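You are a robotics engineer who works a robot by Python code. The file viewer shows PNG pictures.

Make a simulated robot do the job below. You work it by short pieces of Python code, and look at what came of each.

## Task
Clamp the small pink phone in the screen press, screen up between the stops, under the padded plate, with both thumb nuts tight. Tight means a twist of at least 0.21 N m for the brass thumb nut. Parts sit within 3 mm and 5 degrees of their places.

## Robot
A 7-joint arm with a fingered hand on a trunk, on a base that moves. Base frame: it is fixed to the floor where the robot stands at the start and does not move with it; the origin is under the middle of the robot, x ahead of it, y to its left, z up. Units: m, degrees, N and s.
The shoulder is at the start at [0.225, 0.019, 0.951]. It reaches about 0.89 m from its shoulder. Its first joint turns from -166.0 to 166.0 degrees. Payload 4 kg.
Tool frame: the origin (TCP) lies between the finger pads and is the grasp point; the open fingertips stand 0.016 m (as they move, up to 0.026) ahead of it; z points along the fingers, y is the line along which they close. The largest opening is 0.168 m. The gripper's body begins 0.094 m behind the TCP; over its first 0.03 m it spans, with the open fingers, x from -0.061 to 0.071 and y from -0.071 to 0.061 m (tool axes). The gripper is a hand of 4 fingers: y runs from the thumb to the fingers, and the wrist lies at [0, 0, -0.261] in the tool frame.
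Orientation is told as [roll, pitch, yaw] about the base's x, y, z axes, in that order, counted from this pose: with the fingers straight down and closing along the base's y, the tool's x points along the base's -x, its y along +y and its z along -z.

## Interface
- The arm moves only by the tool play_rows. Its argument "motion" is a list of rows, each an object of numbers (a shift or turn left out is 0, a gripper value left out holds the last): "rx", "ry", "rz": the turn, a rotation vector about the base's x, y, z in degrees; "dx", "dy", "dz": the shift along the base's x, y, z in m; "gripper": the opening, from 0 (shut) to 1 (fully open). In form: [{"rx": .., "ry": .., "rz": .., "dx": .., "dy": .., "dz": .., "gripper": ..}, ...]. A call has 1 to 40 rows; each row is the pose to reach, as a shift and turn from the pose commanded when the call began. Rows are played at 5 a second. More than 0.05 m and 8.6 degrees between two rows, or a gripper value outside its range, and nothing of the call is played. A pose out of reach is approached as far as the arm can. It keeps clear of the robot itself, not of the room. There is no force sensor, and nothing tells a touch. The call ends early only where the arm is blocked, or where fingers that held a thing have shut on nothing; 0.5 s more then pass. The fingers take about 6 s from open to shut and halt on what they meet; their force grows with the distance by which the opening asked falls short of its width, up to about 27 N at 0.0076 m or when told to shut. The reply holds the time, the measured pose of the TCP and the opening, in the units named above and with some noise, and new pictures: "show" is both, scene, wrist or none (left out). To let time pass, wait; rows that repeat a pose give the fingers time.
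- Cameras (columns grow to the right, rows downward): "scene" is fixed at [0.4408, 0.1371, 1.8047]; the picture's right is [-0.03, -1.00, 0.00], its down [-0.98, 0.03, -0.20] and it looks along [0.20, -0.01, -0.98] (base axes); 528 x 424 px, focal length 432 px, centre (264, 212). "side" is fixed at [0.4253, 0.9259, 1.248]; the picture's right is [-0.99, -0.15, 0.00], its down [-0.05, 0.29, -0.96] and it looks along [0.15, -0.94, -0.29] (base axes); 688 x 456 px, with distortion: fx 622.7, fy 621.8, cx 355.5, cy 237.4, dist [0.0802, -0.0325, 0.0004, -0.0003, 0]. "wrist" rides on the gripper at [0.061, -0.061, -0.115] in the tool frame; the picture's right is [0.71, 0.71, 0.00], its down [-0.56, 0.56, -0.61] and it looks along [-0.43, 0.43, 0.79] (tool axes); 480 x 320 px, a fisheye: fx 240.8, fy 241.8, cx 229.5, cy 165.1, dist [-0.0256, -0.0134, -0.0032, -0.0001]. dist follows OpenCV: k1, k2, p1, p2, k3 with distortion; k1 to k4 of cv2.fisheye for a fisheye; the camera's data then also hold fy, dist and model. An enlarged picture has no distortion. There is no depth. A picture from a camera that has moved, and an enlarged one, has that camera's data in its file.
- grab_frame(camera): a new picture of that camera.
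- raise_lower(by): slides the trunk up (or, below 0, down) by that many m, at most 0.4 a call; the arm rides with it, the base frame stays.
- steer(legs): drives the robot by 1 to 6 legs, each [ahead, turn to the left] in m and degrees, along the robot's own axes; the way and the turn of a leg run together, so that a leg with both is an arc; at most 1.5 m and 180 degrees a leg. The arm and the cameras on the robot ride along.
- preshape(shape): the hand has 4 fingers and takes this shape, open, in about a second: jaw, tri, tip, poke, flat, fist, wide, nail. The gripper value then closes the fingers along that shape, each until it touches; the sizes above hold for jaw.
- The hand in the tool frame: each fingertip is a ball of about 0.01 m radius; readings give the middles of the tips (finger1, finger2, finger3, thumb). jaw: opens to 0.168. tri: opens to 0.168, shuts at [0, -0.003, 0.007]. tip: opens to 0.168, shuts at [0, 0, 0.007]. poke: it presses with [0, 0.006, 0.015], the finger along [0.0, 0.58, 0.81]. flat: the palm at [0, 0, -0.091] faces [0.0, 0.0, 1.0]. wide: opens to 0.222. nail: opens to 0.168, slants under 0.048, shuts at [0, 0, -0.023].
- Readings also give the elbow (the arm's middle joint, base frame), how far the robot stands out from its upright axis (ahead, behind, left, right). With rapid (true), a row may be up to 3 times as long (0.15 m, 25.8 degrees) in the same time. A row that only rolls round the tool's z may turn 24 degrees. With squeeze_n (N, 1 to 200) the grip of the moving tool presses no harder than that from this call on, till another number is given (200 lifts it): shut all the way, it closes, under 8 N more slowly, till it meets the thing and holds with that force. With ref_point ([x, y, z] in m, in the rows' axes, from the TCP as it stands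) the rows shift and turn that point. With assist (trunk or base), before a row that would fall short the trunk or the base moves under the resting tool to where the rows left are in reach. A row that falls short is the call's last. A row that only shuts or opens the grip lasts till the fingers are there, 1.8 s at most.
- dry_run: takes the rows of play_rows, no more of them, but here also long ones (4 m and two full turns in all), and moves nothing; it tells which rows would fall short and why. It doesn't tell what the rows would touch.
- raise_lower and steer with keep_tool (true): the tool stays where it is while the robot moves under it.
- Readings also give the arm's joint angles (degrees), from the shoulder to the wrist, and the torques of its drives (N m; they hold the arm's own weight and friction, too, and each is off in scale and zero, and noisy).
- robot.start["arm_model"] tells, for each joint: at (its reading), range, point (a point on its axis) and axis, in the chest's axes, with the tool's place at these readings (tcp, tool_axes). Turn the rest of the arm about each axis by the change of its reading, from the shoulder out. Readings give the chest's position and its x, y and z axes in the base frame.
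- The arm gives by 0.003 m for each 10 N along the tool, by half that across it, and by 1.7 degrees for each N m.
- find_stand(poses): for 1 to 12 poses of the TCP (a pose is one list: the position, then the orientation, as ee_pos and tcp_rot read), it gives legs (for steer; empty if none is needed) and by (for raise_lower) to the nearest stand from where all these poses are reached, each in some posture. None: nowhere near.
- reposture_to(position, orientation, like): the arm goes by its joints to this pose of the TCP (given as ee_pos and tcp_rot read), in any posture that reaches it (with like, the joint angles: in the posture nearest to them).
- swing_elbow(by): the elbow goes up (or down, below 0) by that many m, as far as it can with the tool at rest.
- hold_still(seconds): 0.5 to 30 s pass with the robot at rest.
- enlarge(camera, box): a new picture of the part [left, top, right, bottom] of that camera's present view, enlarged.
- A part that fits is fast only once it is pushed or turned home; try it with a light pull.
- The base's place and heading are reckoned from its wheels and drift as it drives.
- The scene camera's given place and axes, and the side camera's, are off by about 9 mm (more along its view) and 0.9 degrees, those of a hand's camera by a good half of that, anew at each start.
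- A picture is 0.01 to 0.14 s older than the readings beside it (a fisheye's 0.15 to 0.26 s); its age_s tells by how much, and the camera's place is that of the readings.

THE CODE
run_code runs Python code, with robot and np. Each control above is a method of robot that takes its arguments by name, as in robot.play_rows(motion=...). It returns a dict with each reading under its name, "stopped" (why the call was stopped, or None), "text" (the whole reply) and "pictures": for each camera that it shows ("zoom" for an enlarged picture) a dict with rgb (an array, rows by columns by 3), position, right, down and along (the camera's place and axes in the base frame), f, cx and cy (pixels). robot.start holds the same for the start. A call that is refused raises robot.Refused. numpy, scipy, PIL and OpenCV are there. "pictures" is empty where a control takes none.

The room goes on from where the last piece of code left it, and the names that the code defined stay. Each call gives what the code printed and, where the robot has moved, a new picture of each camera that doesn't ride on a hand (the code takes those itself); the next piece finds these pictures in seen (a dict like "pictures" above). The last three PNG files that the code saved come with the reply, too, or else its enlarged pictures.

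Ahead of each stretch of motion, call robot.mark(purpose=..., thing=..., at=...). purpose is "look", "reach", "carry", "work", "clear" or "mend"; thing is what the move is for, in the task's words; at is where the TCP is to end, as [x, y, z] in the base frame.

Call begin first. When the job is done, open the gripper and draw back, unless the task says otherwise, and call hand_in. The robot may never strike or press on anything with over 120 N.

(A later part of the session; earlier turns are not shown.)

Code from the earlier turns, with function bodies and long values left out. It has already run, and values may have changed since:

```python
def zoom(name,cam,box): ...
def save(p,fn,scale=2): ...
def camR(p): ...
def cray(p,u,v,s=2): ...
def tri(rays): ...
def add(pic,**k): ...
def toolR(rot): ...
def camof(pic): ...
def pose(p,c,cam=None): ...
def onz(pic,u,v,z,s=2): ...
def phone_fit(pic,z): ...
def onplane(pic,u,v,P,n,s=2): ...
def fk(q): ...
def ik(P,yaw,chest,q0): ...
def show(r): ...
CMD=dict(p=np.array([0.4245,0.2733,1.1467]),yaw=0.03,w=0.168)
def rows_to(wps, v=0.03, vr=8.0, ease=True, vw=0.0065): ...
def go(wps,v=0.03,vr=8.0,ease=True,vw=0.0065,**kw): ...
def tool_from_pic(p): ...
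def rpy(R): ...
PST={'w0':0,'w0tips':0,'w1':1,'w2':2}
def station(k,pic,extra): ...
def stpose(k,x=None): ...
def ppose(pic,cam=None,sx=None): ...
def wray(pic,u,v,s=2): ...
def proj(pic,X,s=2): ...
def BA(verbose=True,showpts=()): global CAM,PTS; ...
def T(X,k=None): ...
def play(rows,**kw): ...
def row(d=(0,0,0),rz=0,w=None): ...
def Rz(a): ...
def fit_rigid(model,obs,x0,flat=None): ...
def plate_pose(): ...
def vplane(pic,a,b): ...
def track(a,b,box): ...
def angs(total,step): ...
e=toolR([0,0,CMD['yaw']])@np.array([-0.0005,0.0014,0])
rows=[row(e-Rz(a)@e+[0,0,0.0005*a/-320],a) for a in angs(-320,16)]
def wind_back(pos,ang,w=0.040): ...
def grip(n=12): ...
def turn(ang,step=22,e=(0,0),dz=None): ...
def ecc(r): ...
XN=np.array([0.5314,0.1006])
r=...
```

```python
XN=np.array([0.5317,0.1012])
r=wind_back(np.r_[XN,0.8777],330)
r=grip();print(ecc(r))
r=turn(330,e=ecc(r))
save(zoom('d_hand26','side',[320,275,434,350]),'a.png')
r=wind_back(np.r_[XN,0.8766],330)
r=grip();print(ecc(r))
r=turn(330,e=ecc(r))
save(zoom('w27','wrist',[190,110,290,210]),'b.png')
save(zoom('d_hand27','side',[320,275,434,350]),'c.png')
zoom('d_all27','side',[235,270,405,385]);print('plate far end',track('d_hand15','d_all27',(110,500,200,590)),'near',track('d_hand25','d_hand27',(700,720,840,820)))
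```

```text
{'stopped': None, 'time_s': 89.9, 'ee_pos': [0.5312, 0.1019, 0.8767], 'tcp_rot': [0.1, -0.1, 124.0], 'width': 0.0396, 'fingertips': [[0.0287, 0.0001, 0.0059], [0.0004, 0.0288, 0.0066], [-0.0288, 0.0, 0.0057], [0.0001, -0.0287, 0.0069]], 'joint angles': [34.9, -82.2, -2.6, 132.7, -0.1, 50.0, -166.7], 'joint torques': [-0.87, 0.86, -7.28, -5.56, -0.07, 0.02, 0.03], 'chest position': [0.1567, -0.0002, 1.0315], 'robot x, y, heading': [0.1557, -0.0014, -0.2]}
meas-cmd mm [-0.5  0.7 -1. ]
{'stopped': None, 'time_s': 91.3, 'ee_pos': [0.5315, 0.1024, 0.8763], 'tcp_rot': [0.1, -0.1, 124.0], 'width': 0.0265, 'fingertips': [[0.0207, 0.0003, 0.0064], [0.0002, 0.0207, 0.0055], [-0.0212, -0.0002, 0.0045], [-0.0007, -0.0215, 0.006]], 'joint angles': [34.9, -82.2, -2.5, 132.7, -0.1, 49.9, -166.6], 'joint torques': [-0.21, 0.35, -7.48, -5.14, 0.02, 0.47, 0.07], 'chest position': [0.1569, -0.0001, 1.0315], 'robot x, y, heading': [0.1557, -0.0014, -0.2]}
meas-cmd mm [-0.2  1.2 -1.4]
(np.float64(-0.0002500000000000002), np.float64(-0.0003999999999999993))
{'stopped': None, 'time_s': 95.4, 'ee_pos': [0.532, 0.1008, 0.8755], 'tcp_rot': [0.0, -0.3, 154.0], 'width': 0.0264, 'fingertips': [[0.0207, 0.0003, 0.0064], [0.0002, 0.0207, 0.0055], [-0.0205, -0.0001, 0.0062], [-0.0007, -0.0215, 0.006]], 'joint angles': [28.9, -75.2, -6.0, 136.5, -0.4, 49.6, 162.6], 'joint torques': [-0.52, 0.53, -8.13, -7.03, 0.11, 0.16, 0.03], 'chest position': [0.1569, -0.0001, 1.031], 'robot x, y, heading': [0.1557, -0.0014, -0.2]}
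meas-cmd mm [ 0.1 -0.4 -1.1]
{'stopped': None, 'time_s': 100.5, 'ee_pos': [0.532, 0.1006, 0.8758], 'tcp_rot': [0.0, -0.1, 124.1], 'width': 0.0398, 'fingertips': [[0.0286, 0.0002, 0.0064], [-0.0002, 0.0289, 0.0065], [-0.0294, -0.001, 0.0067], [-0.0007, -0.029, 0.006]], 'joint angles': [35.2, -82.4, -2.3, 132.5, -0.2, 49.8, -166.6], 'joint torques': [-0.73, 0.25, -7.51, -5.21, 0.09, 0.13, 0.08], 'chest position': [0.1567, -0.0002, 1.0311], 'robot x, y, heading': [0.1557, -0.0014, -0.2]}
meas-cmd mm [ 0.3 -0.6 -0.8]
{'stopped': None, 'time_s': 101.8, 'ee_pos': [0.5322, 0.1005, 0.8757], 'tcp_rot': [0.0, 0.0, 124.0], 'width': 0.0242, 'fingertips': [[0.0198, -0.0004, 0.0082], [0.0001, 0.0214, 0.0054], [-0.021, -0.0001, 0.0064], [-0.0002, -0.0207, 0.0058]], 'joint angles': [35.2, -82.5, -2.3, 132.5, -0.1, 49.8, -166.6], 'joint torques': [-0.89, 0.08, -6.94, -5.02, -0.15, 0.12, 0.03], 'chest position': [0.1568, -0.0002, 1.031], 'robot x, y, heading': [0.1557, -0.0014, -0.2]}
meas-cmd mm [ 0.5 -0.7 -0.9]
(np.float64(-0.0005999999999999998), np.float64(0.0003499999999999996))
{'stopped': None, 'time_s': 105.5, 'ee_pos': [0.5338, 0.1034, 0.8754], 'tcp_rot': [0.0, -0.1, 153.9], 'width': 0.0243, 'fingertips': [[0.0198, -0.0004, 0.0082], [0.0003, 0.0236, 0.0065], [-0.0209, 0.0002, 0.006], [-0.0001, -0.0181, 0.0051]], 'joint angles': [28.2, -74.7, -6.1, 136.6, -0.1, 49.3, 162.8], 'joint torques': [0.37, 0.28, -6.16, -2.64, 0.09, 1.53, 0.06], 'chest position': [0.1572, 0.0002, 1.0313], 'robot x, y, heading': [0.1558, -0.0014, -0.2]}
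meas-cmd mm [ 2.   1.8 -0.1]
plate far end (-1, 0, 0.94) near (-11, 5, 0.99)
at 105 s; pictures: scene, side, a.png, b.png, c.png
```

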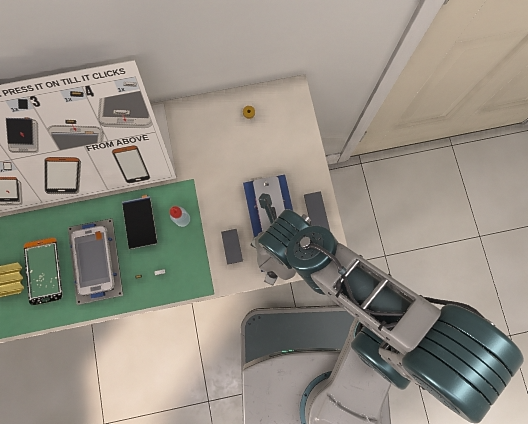

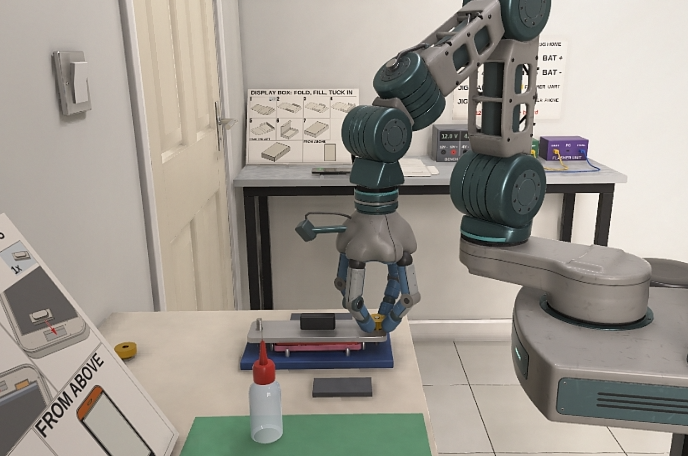

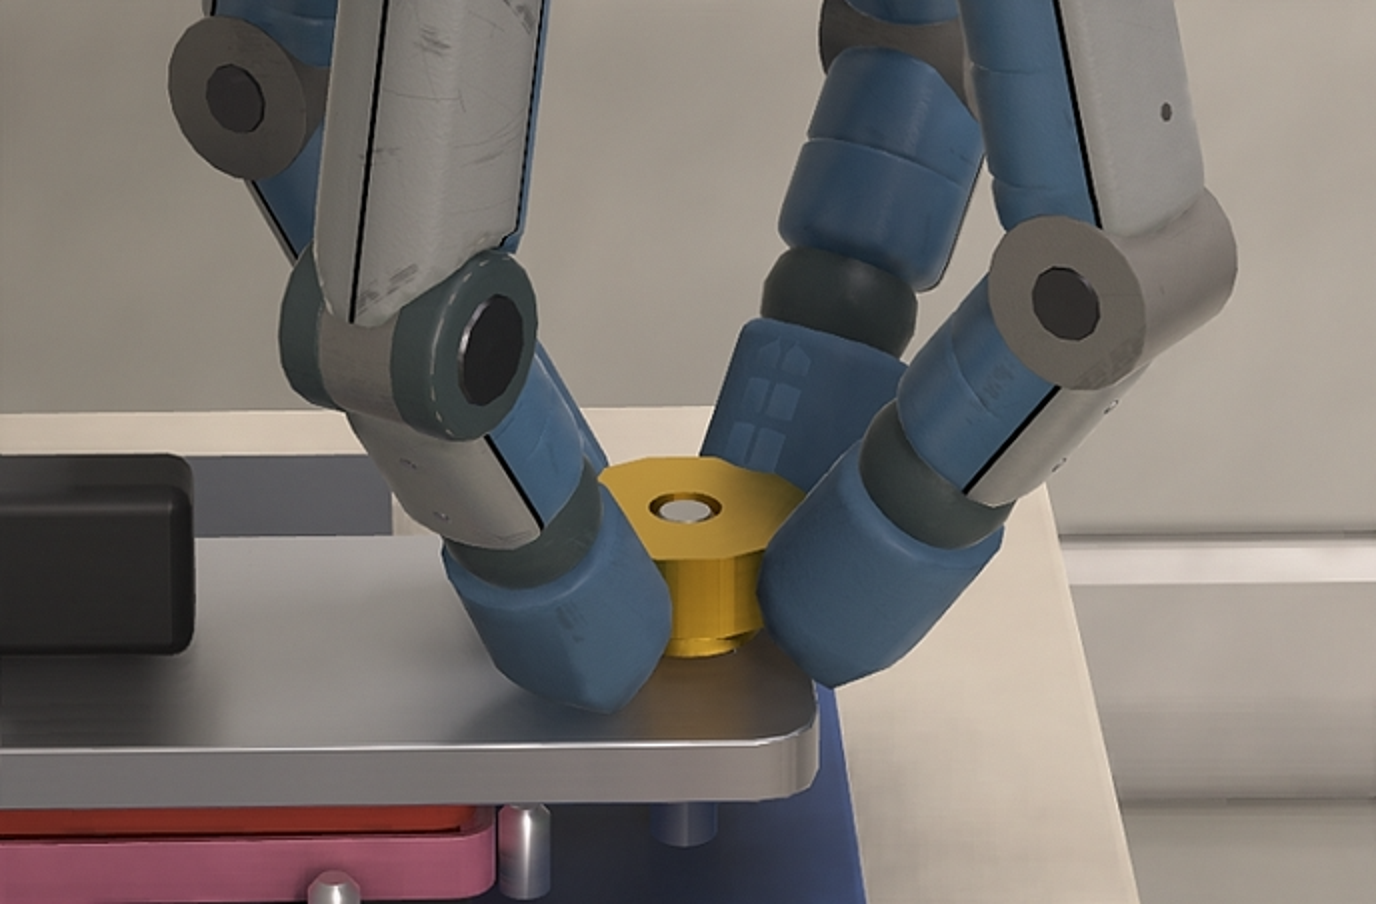

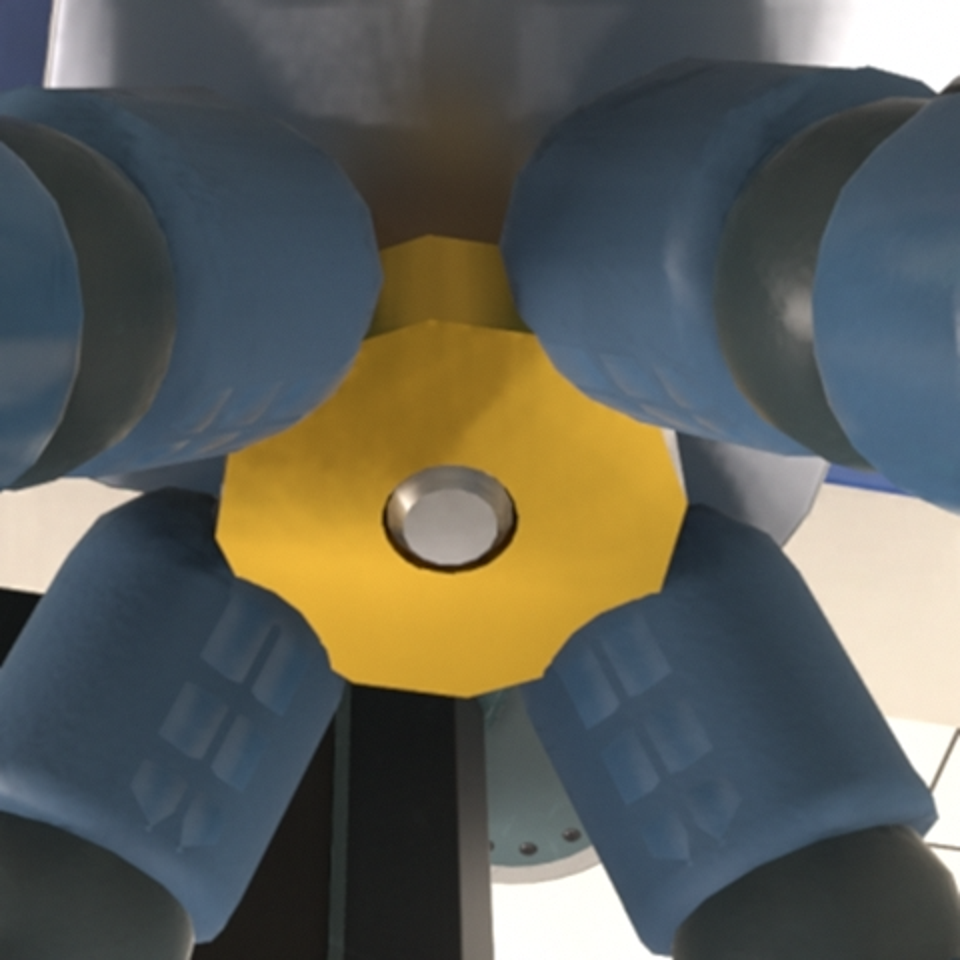

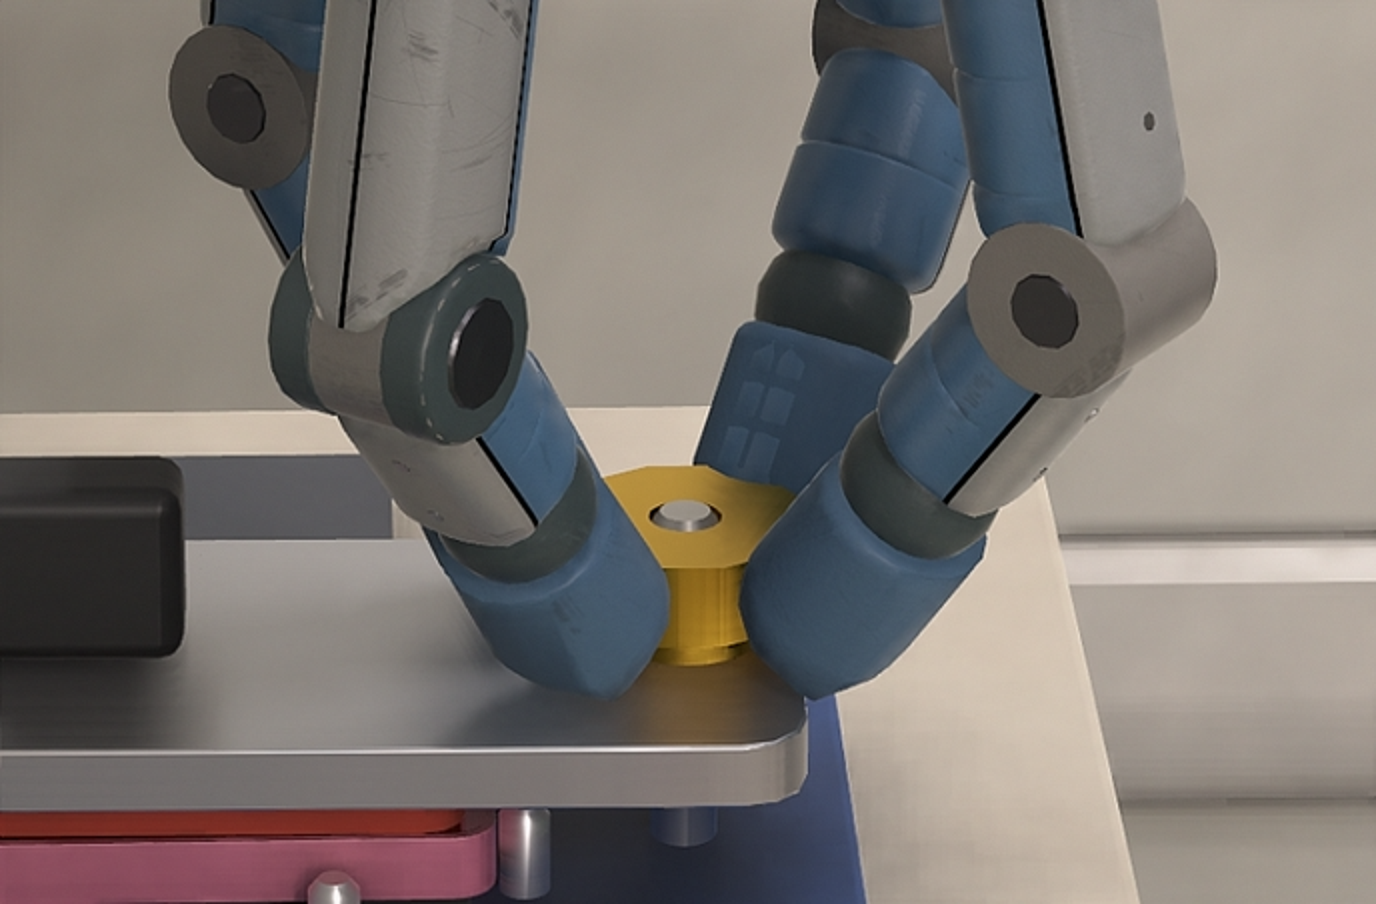

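```python
p=CMD['p'].copy();print(CMD)
robot.mark(purpose='clear',thing='brass thumb nut',at=list(p+[0,0,0.03]))
r=play([row((0,0,0.001)),row((0,0,0.001),w=0.045)],squeeze_n=200)
g=np.r_[PTS['nut1'][:2],0.8388]
W=[(p+[0,0,0.022],None,None),(p+[0.025,0.004,0.04],-190,None),(np.array([0.78,0.145,0.912]),-66,None),(g+[-0.03,-0.005,0.045],-41.6,None),(g+[-0.002,0,0.022],-41.6,None),(g,-41.6,None)]
rows,_=rows_to(W,0.016,8.3);t=robot.dry_run(motion=rows)['text'];print(len(rows),t)
if t.startswith('every row'):
    robot.mark(purpose='reach',thing='brass thumb nut',at=list(g))
    r=go(W,0.016,8.3)
    save(zoom('w28','wrist',[110,40,350,280]),'a.png')
    save(zoom('d_all28','side',[235,270,405,385]),'b.png')
    save(zoom('d_hand28','side',[50,270,220,385]),'c.png')
```

```text
{'p': array([0.5318, 0.1016, 0.8755]), 'yaw': np.float64(-206.0), 'w': 0.0}
{'stopped': None, 'time_s': 106.7, 'ee_pos': [0.5327, 0.1011, 0.8758], 'tcp_rot': [0.2, -0.1, 154.1], 'width': 0.0463, 'fingertips': [[0.0319, -0.0003, 0.0067], [0.0009, 0.0314, 0.0064], [-0.0319, 0.0001, 0.0061], [-0.0003, -0.0314, 0.0066]], 'joint angles': [28.2, -74.6, -6.2, 136.6, -0.1, 49.8, 162.5], 'joint torques': [-0.63, 0.65, -6.14, -5.41, -0.01, 0.07, 0.0], 'chest position': [0.1567, -0.0002, 1.0314], 'robot x, y, heading': [0.1556, -0.0014, -0.2]}
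meas-cmd mm [ 0.9 -0.5 -0.7]
29 every row is in reach
fingertips at the last pose, as now bent (base frame): [[0.862, 0.184, 0.831], [0.907, 0.187, 0.831], [0.91, 0.142, 0.832], [0.865, 0.139, 0.832]]
{'stopped': None, 'time_s': 112.9, 'ee_pos': [0.8872, 0.1626, 0.8386], 'tcp_rot': [-0.1, -0.1, -41.8], 'width': 0.0463, 'fingertips': [[0.0319, -0.0003, 0.0067], [0.0009, 0.0314, 0.0064], [-0.0319, 0.0001, 0.0061], [-0.0003, -0.0314, 0.0066]], 'joint angles': [5.0, -24.3, 61.5, 40.5, 0.3, 78.0, -29.2], 'joint torques': [-0.02, -0.11, -19.71, -5.96, 0.11, 0.07, 0.06], 'chest position': [0.1568, -0.0001, 1.031], 'robot x, y, heading': [0.1557, -0.0014, -0.2]}
meas-cmd mm [ 1.7  0.  -0.2]
at 113 s; pictures: scene, side, a.png, b.png, c.png
```

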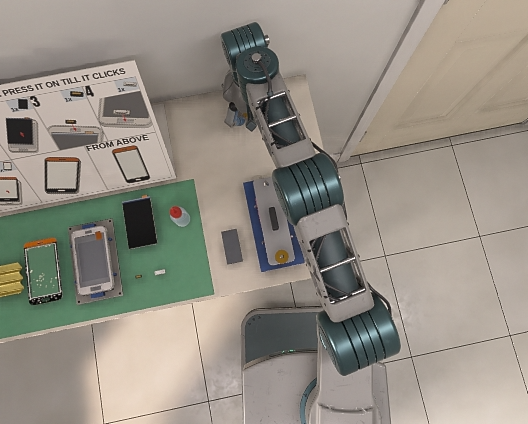

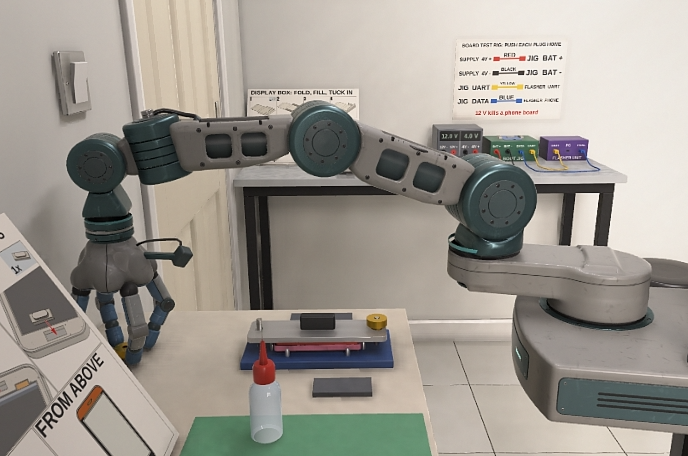

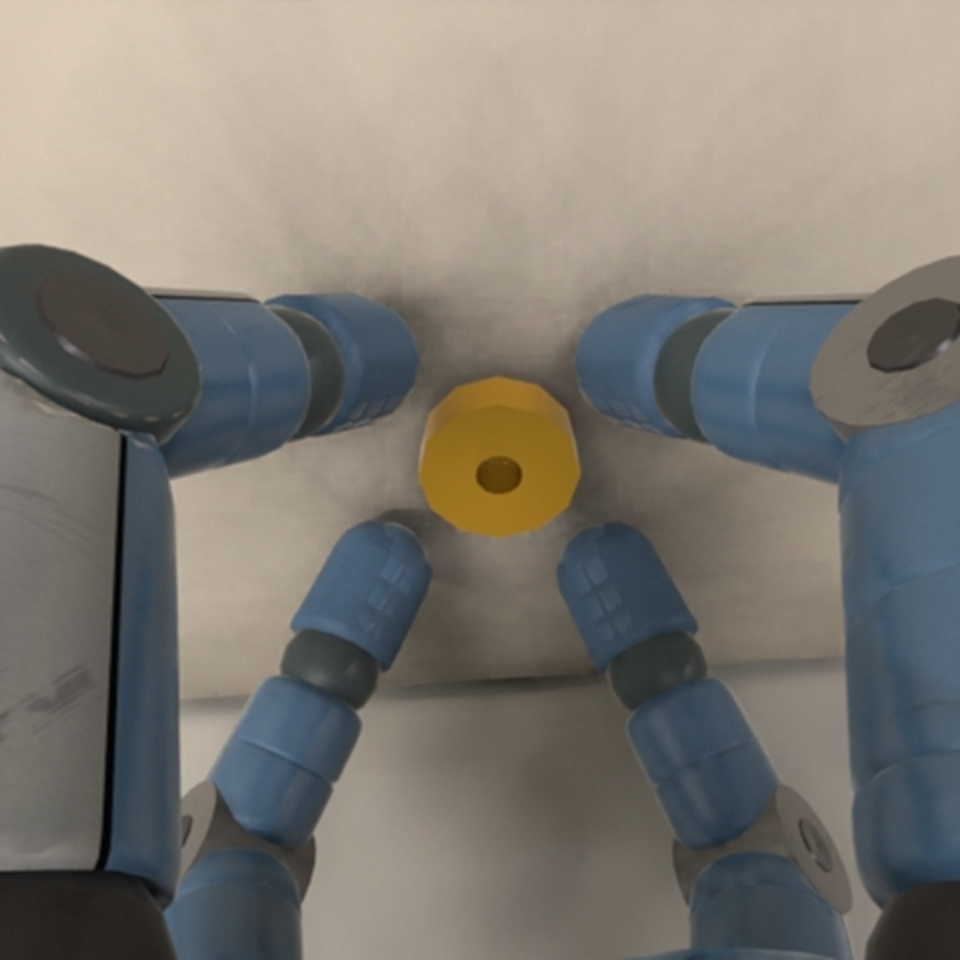

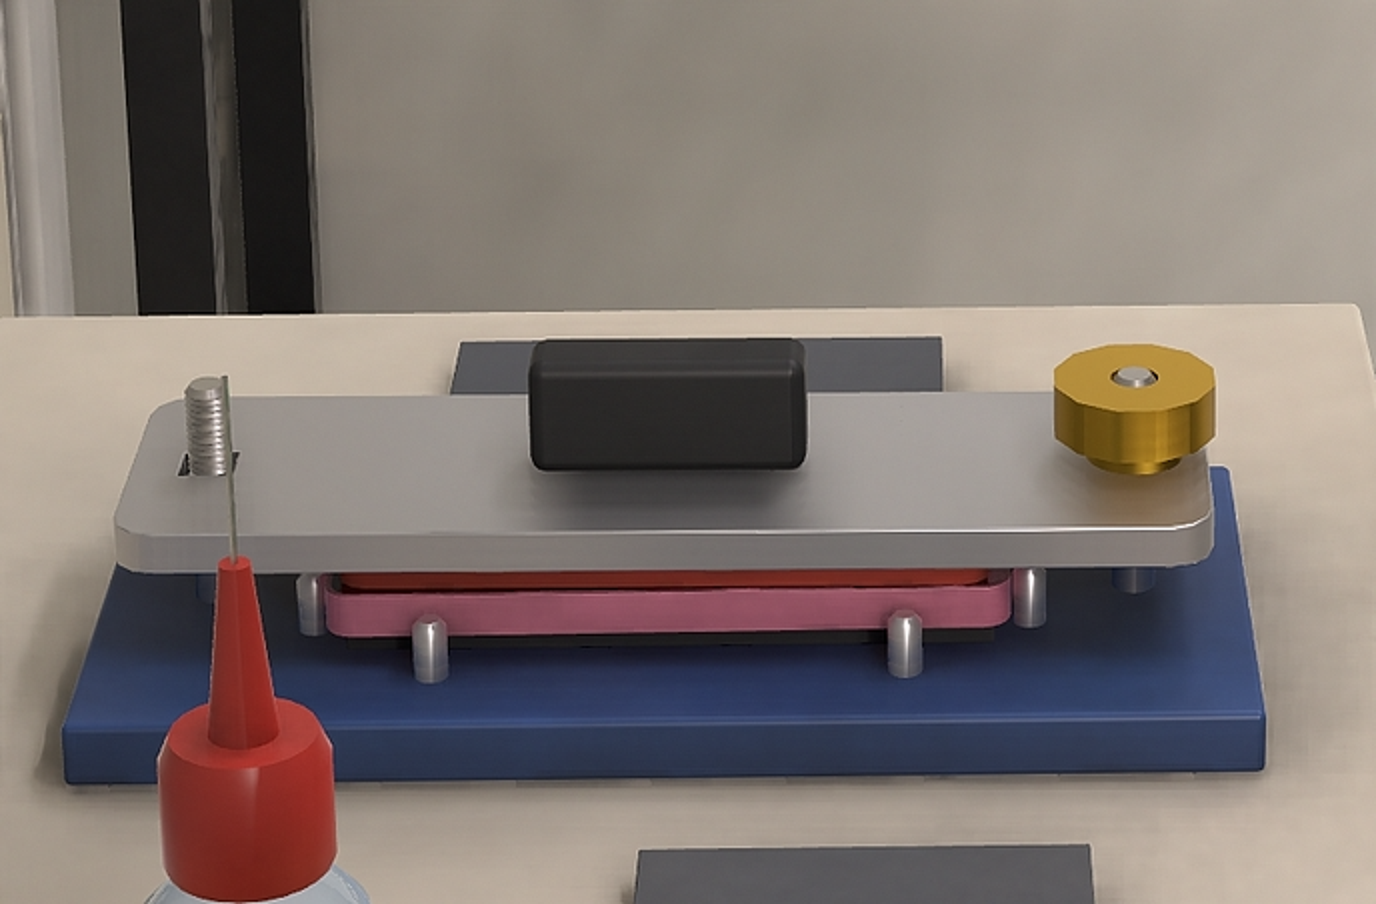

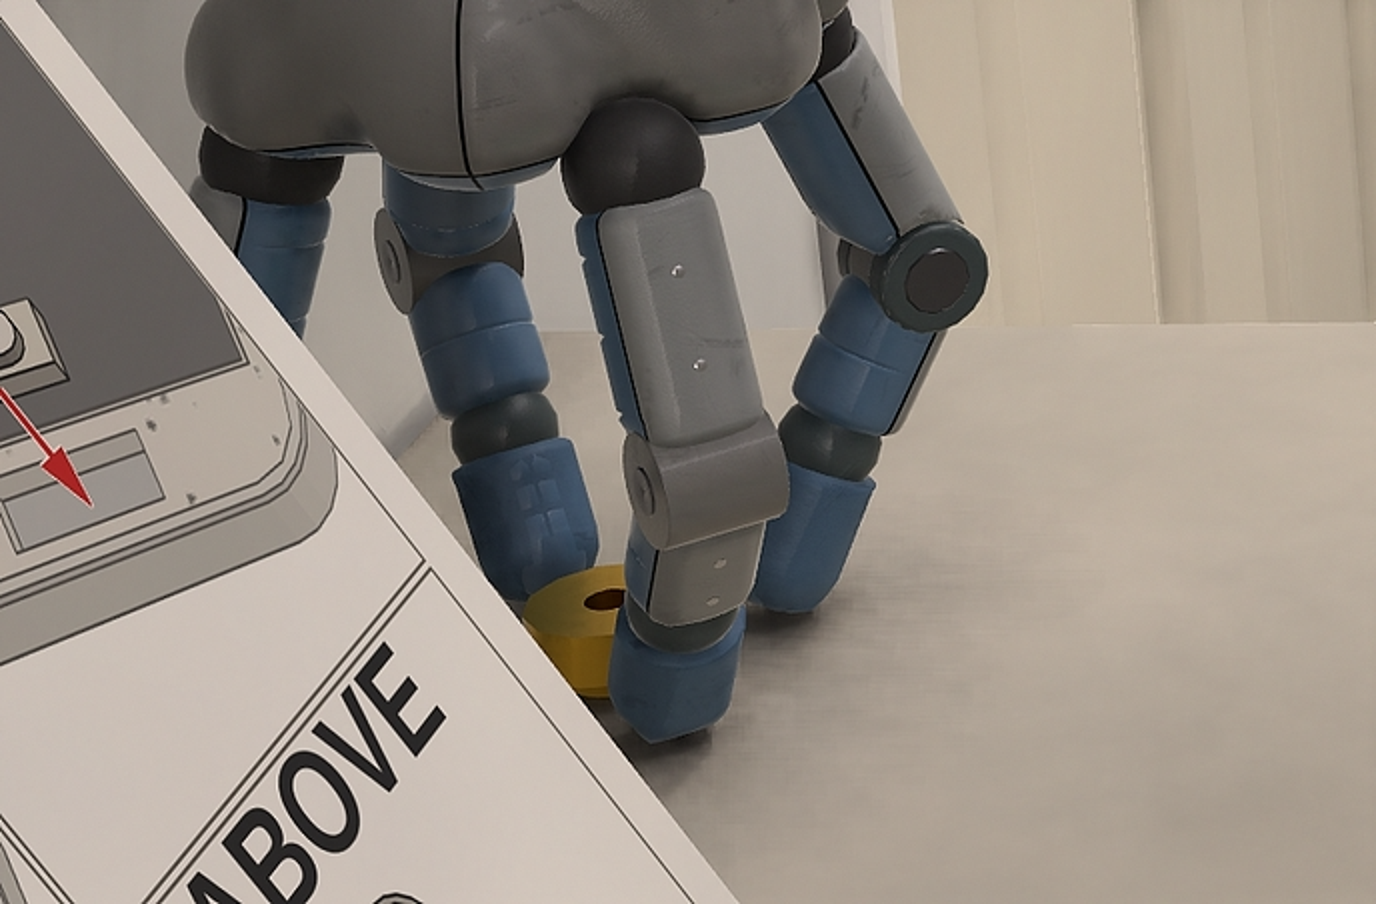

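```python
d=np.array([-0.0008,0,-0.0016])
r=play([row(d,w=0.040),row(d,w=0.0)],squeeze_n=12)
if 0.022<r['width']<0.032:
    p=CMD['p'].copy();q=np.r_[PTS['postF'][:2],PTS['postF'][2]+0.0185+0.006]
    robot.mark(purpose='carry',thing='brass thumb nut',at=list(q-[0,0,0.017]))
    d=q-p;d[2]=0
    r=go([(p+0.02*d+[0,0,0.018],None,None),(p+0.18*d+[0,0,0.05],-32,None),(p+0.45*d+[0,0,0.07],18,None),(p+0.92*d+[0,0,0.07],92,None),(q,100,None)],v=0.018,vr=8.3)
    save(zoom('w29b','wrist',[190,110,290,210]),'a.png')
    save(zoom('w29','wrist',[110,40,350,280]),'b.png')
    save(zoom('d_hand29','side',[203,275,317,350]),'c.png')
```

```text
{'stopped': None, 'time_s': 114.6, 'ee_pos': [0.8862, 0.1628, 0.8385], 'tcp_rot': [0.0, -0.1, -41.8], 'width': 0.0249, 'fingertips': [[0.0201, -0.001, 0.0062], [0.0002, 0.0208, 0.0064], [-0.0214, 0.0, 0.0059], [0.0004, -0.0206, 0.0061]], 'joint angles': [5.4, -24.9, 61.2, 41.3, 0.2, 77.4, -28.9], 'joint torques': [0.13, 0.8, -19.18, -6.22, -0.02, 0.12, 0.09], 'chest position': [0.1567, -0.0001, 1.031], 'robot x, y, heading': [0.1557, -0.0014, -0.2]}
meas-cmd mm [1.5 0.2 1.3]
{'stopped': None, 'time_s': 119.5, 'ee_pos': [0.699, 0.1298, 0.8968], 'tcp_rot': [0.4, 0.0, 99.9], 'width': 0.0245, 'fingertips': [[0.0201, -0.001, 0.0062], [-0.0002, 0.02, 0.0054], [-0.0214, 0.0, 0.0059], [0.0004, -0.0206, 0.0061]], 'joint angles': [42.3, -75.8, 28.9, 85.4, -0.4, 65.9, -155.9], 'joint torques': [-0.64, 0.8, -14.84, -6.56, -0.08, 0.19, 0.07], 'chest position': [0.1568, -0.0002, 1.031], 'robot x, y, heading': [0.1557, -0.0014, -0.2]}
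meas-cmd mm [ 0.5  1.  -0.1]
at 119 s; pictures: scene, side, a.png, b.png, c.png
```

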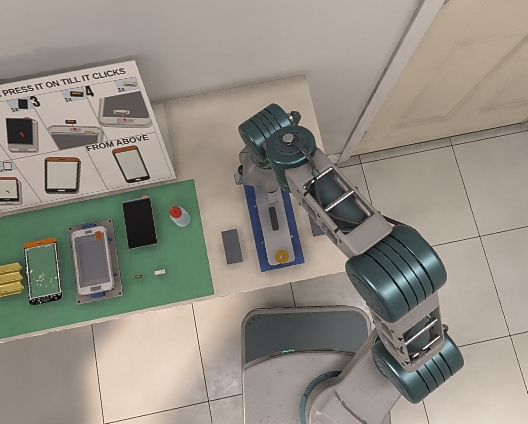

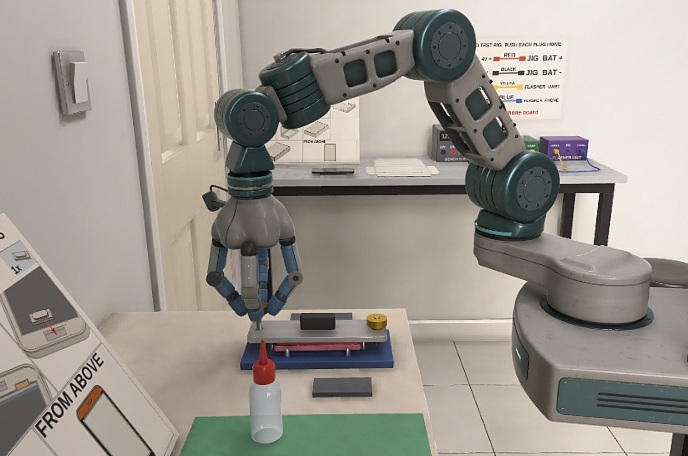

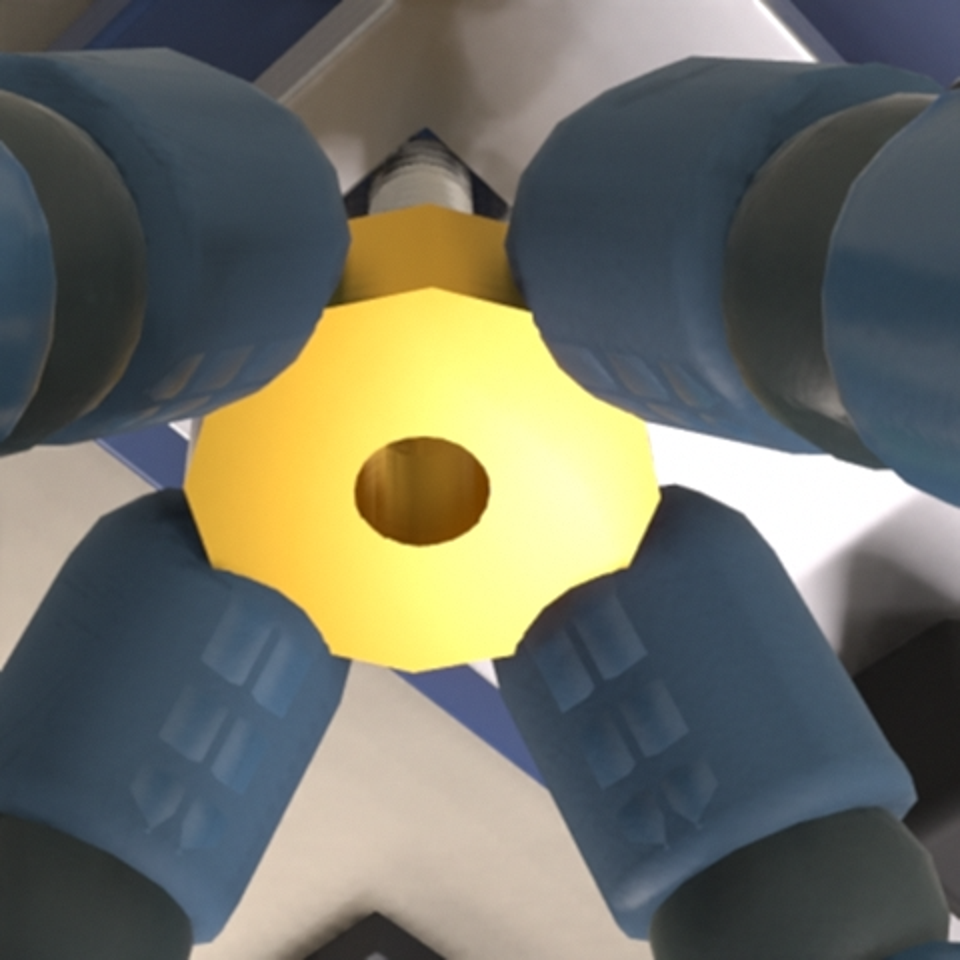

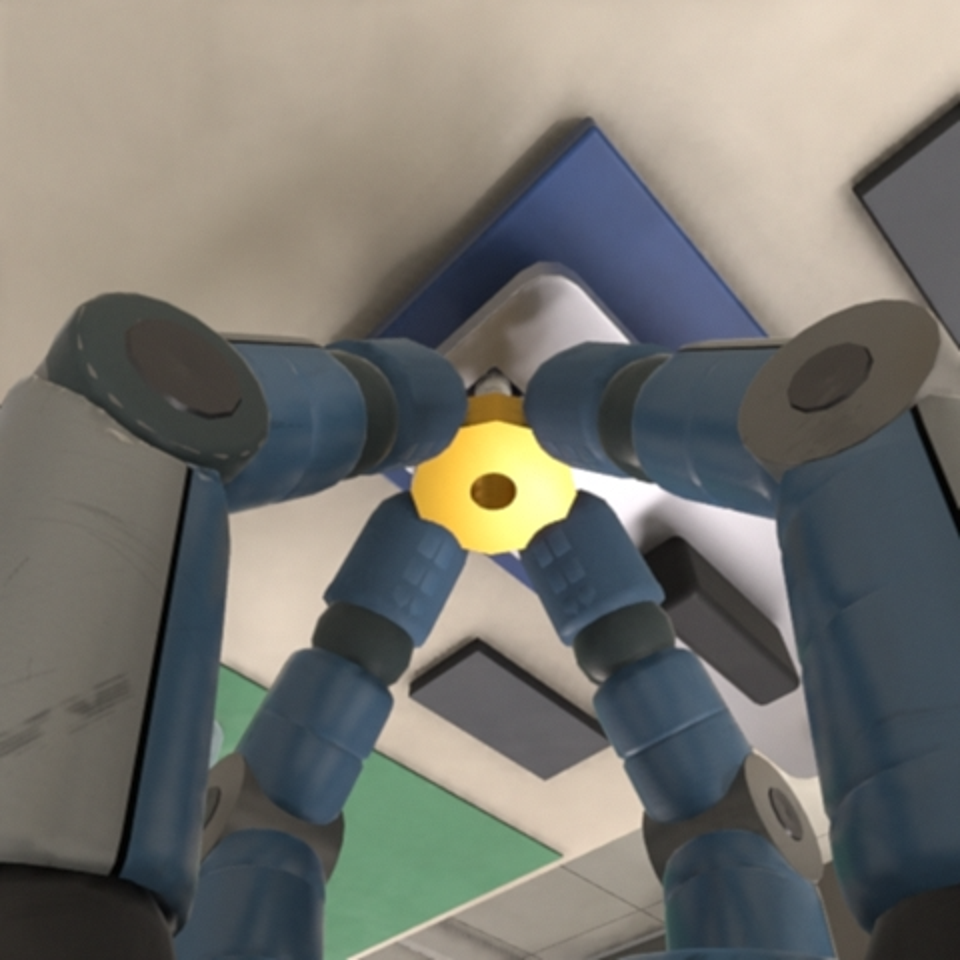

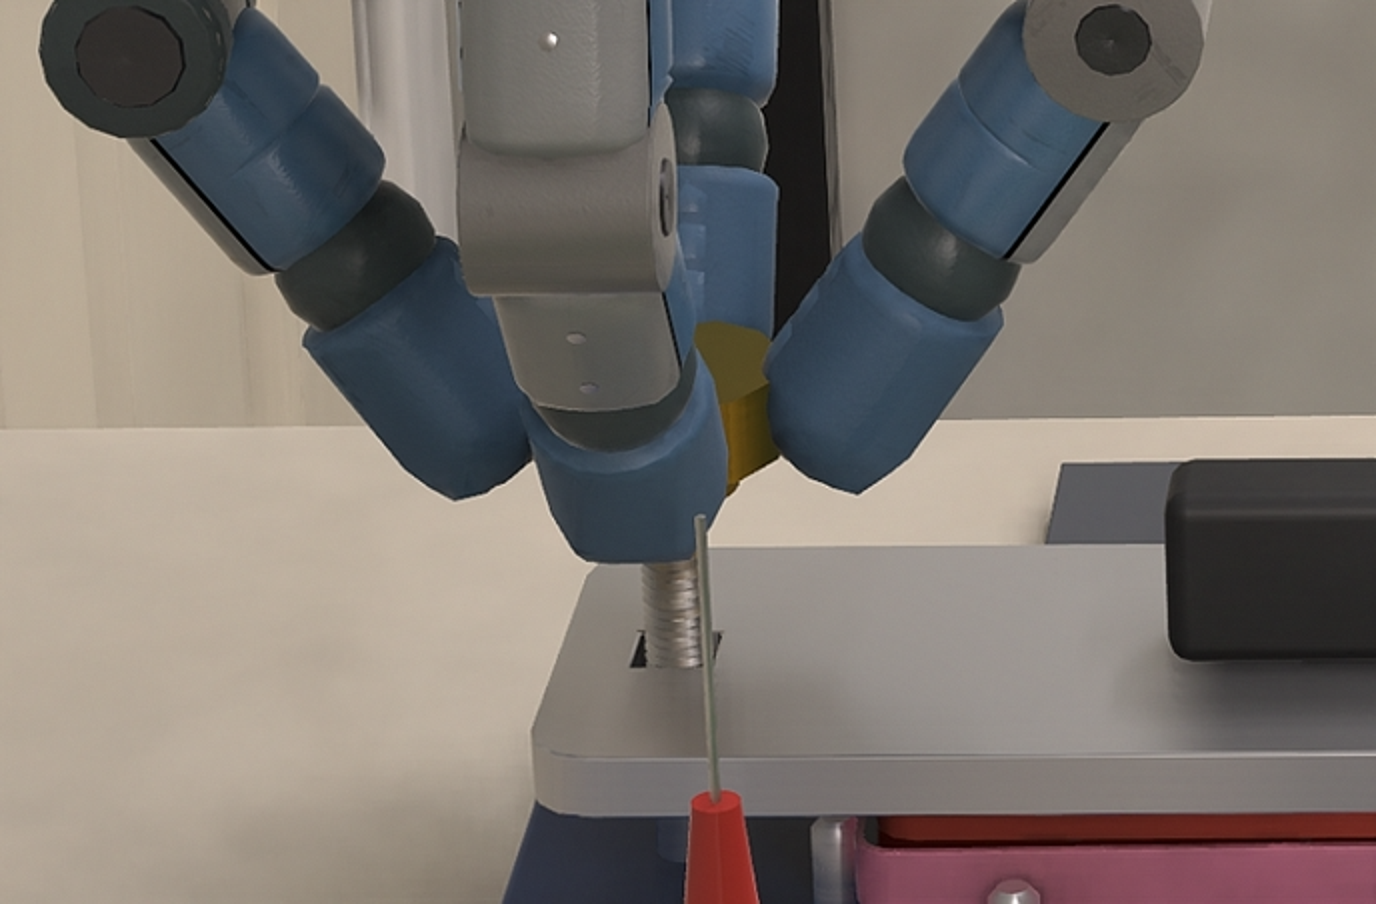

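```python
station(29,'w29',[(r['ee_pos'],r['tcp_rot'])]);PST['w29b']=29
add('w29',baseFR=(592,123),padFL=(859,195),matN=(563,856))
BA(False)
t,Rt=stpose(29)
for zt_ in(0.003,0.004):
    n=onplane('w29b',422,491,t+zt_*Rt[:,2],Rt[:,2]);print((n-PTS['postF'])*1000,T(n)*1000,proj('d_hand29',n))
print((t-CMD['p'])*1000,rpy(Rt),proj('w29b',PTS['postF']-[0,0,0.012]),proj('w29b',PTS['postF']-[0,0,0.016]),proj('w18b',PTS['postN']-[0,0,0.016]),PTS['postF'],PTS['postN'],CMD)
print(proj('d_hand29',[t+Rt@np.array(f) for f in r['fingertips']]))
```

```text
[ 0.279  -0.012  20.9796] [-0.1863 -0.2226  3.    ] [658.5899 364.2373]
[-0.3426  0.3962 19.9827] [-0.6952  0.314   4.    ] [663.0787 373.7193]
[-0.0239  0.0664 -0.5307] [ 0.3445  0.0145 99.847 ] [418.0365 230.1737] [417.4042 203.6859] [434.1261 210.0404] [0.6984 0.1291 0.8724] [0.532  0.101  0.8724] {'p': array([0.6985, 0.1288, 0.8969]), 'yaw': np.float64(100.0), 'w': np.float64(0.0)}
[[675.4423 321.7393]
 [831.5951 380.0379]
 [638.1016 460.8639]
 [487.5717 389.5806]]
at 119 s; pictures: none, as the robot has not moved
```

```python
r=go([(CMD['p']+[0,0,-0.0185],None,None)],v=0.003)
save(zoom('w30','wrist',[190,110,290,210]),'a.png')
save(zoom('d_hand30','side',[203,275,317,350]),'c.png')
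print(track('d_hand29','d_hand30',(660,300,820,470)))
```

```text
{'stopped': None, 'time_s': 121.4, 'ee_pos': [0.6988, 0.1288, 0.8883], 'tcp_rot': [-0.2, -0.2, 100.1], 'width': 0.026, 'fingertips': [[0.0207, -0.0003, 0.0068], [-0.0002, 0.02, 0.0054], [-0.0199, -0.0001, 0.0051], [0.0004, -0.0206, 0.0061]], 'joint angles': [42.5, -76.0, 29.6, 86.2, -0.2, 64.0, -156.2], 'joint torques': [-2.38, -0.23, -5.24, -1.01, -0.53, -0.75, 0.07], 'chest position': [0.1541, -0.0002, 1.0309], 'robot x, y, heading': [0.1557, -0.0014, -0.2]}
meas-cmd mm [0.3 0.  9.9]
(-19, 43, 0.58)
at 121 s; pictures: scene, side, a.png, c.png
```

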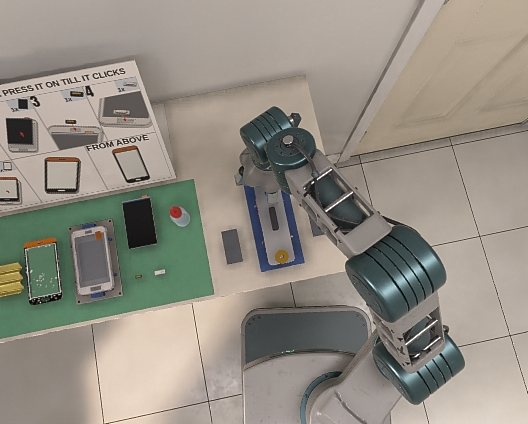

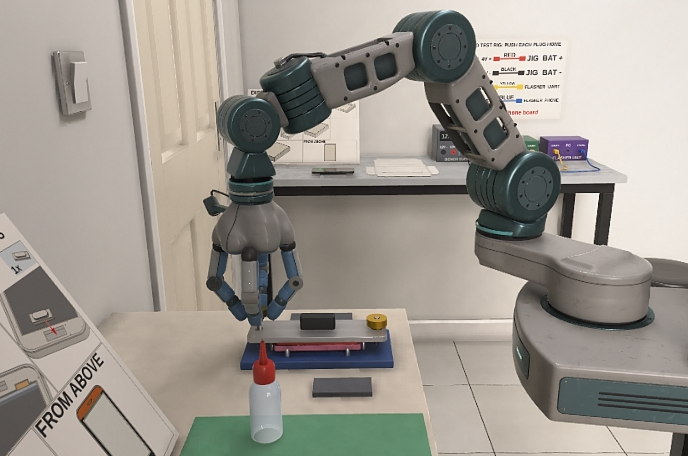

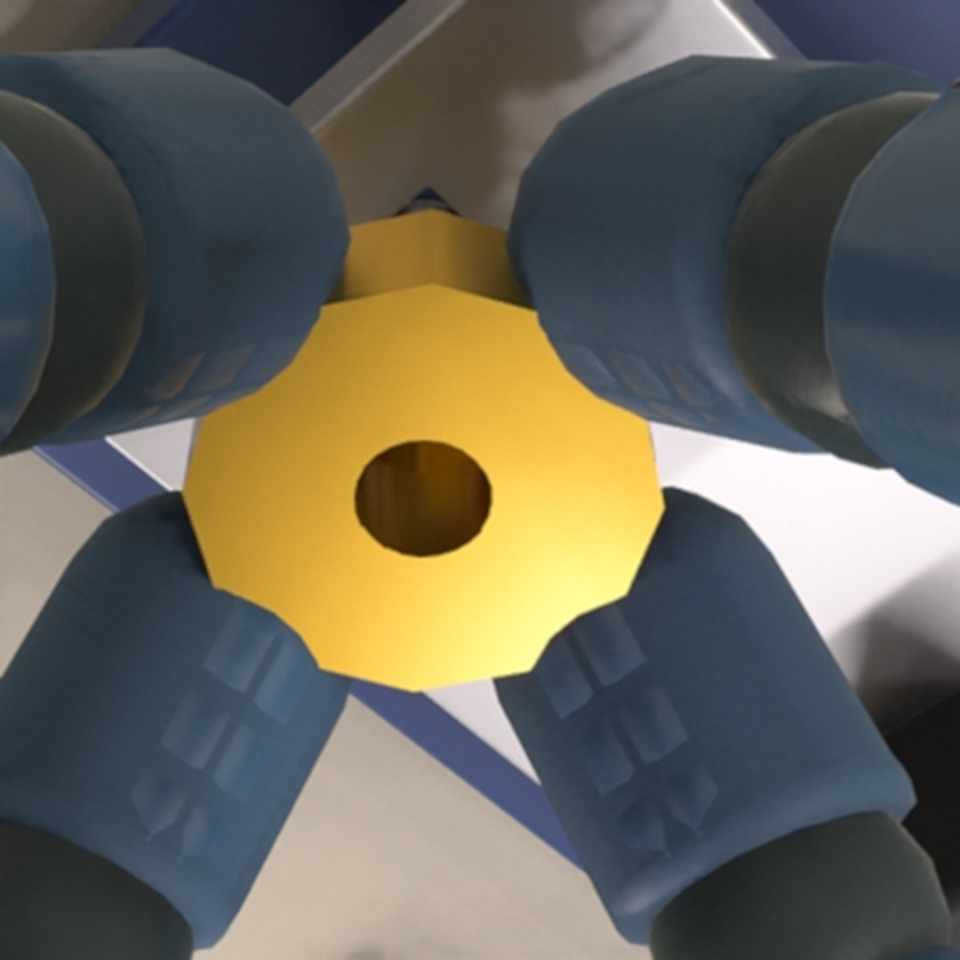

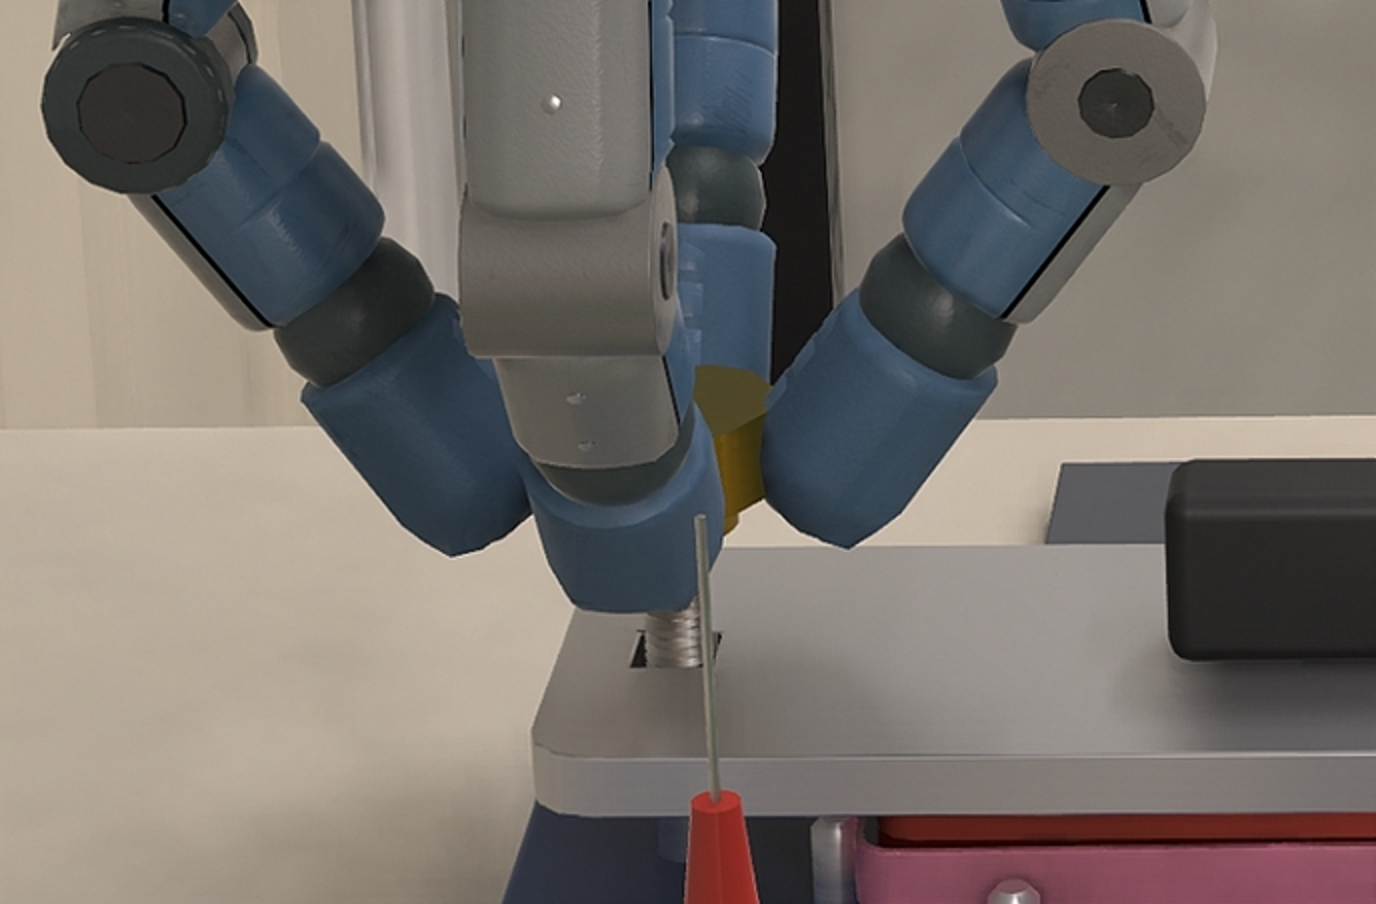

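```python
zoom('w30a','wrist',[110,40,350,280]);r30=r
robot.mark(purpose='mend',thing='brass thumb nut',at=list(CMD['p']+[0,0,0.0145]))
r=go([(CMD['p']+[0,0,0.0145],None,None)],v=0.005)
save(zoom('w31b','wrist',[190,110,290,210]),'a.png')
save(zoom('w31','wrist',[110,40,350,280]),'b.png')
save(zoom('d_hand31','side',[203,275,317,350]),'c.png')
```

```text
{'stopped': None, 'time_s': 122.8, 'ee_pos': [0.6994, 0.1278, 0.8938], 'tcp_rot': [0.1, 0.0, 100.1], 'width': 0.0255, 'fingertips': [[0.0204, 0.0002, 0.0068], [0.0, 0.0216, 0.0056], [-0.0213, -0.0007, 0.005], [0.0004, -0.0206, 0.0061]], 'joint angles': [42.2, -75.7, 28.9, 86.1, -0.1, 65.1, -156.4], 'joint torques': [-1.09, 0.55, -14.7, -6.47, 0.03, 0.08, 0.07], 'chest position': [0.1578, -0.0002, 1.031], 'robot x, y, heading': [0.1557, -0.0014, -0.1]}
meas-cmd mm [ 0.9 -1.   0.9]
at 123 s; pictures: scene, side, a.png, b.png, c.png
```

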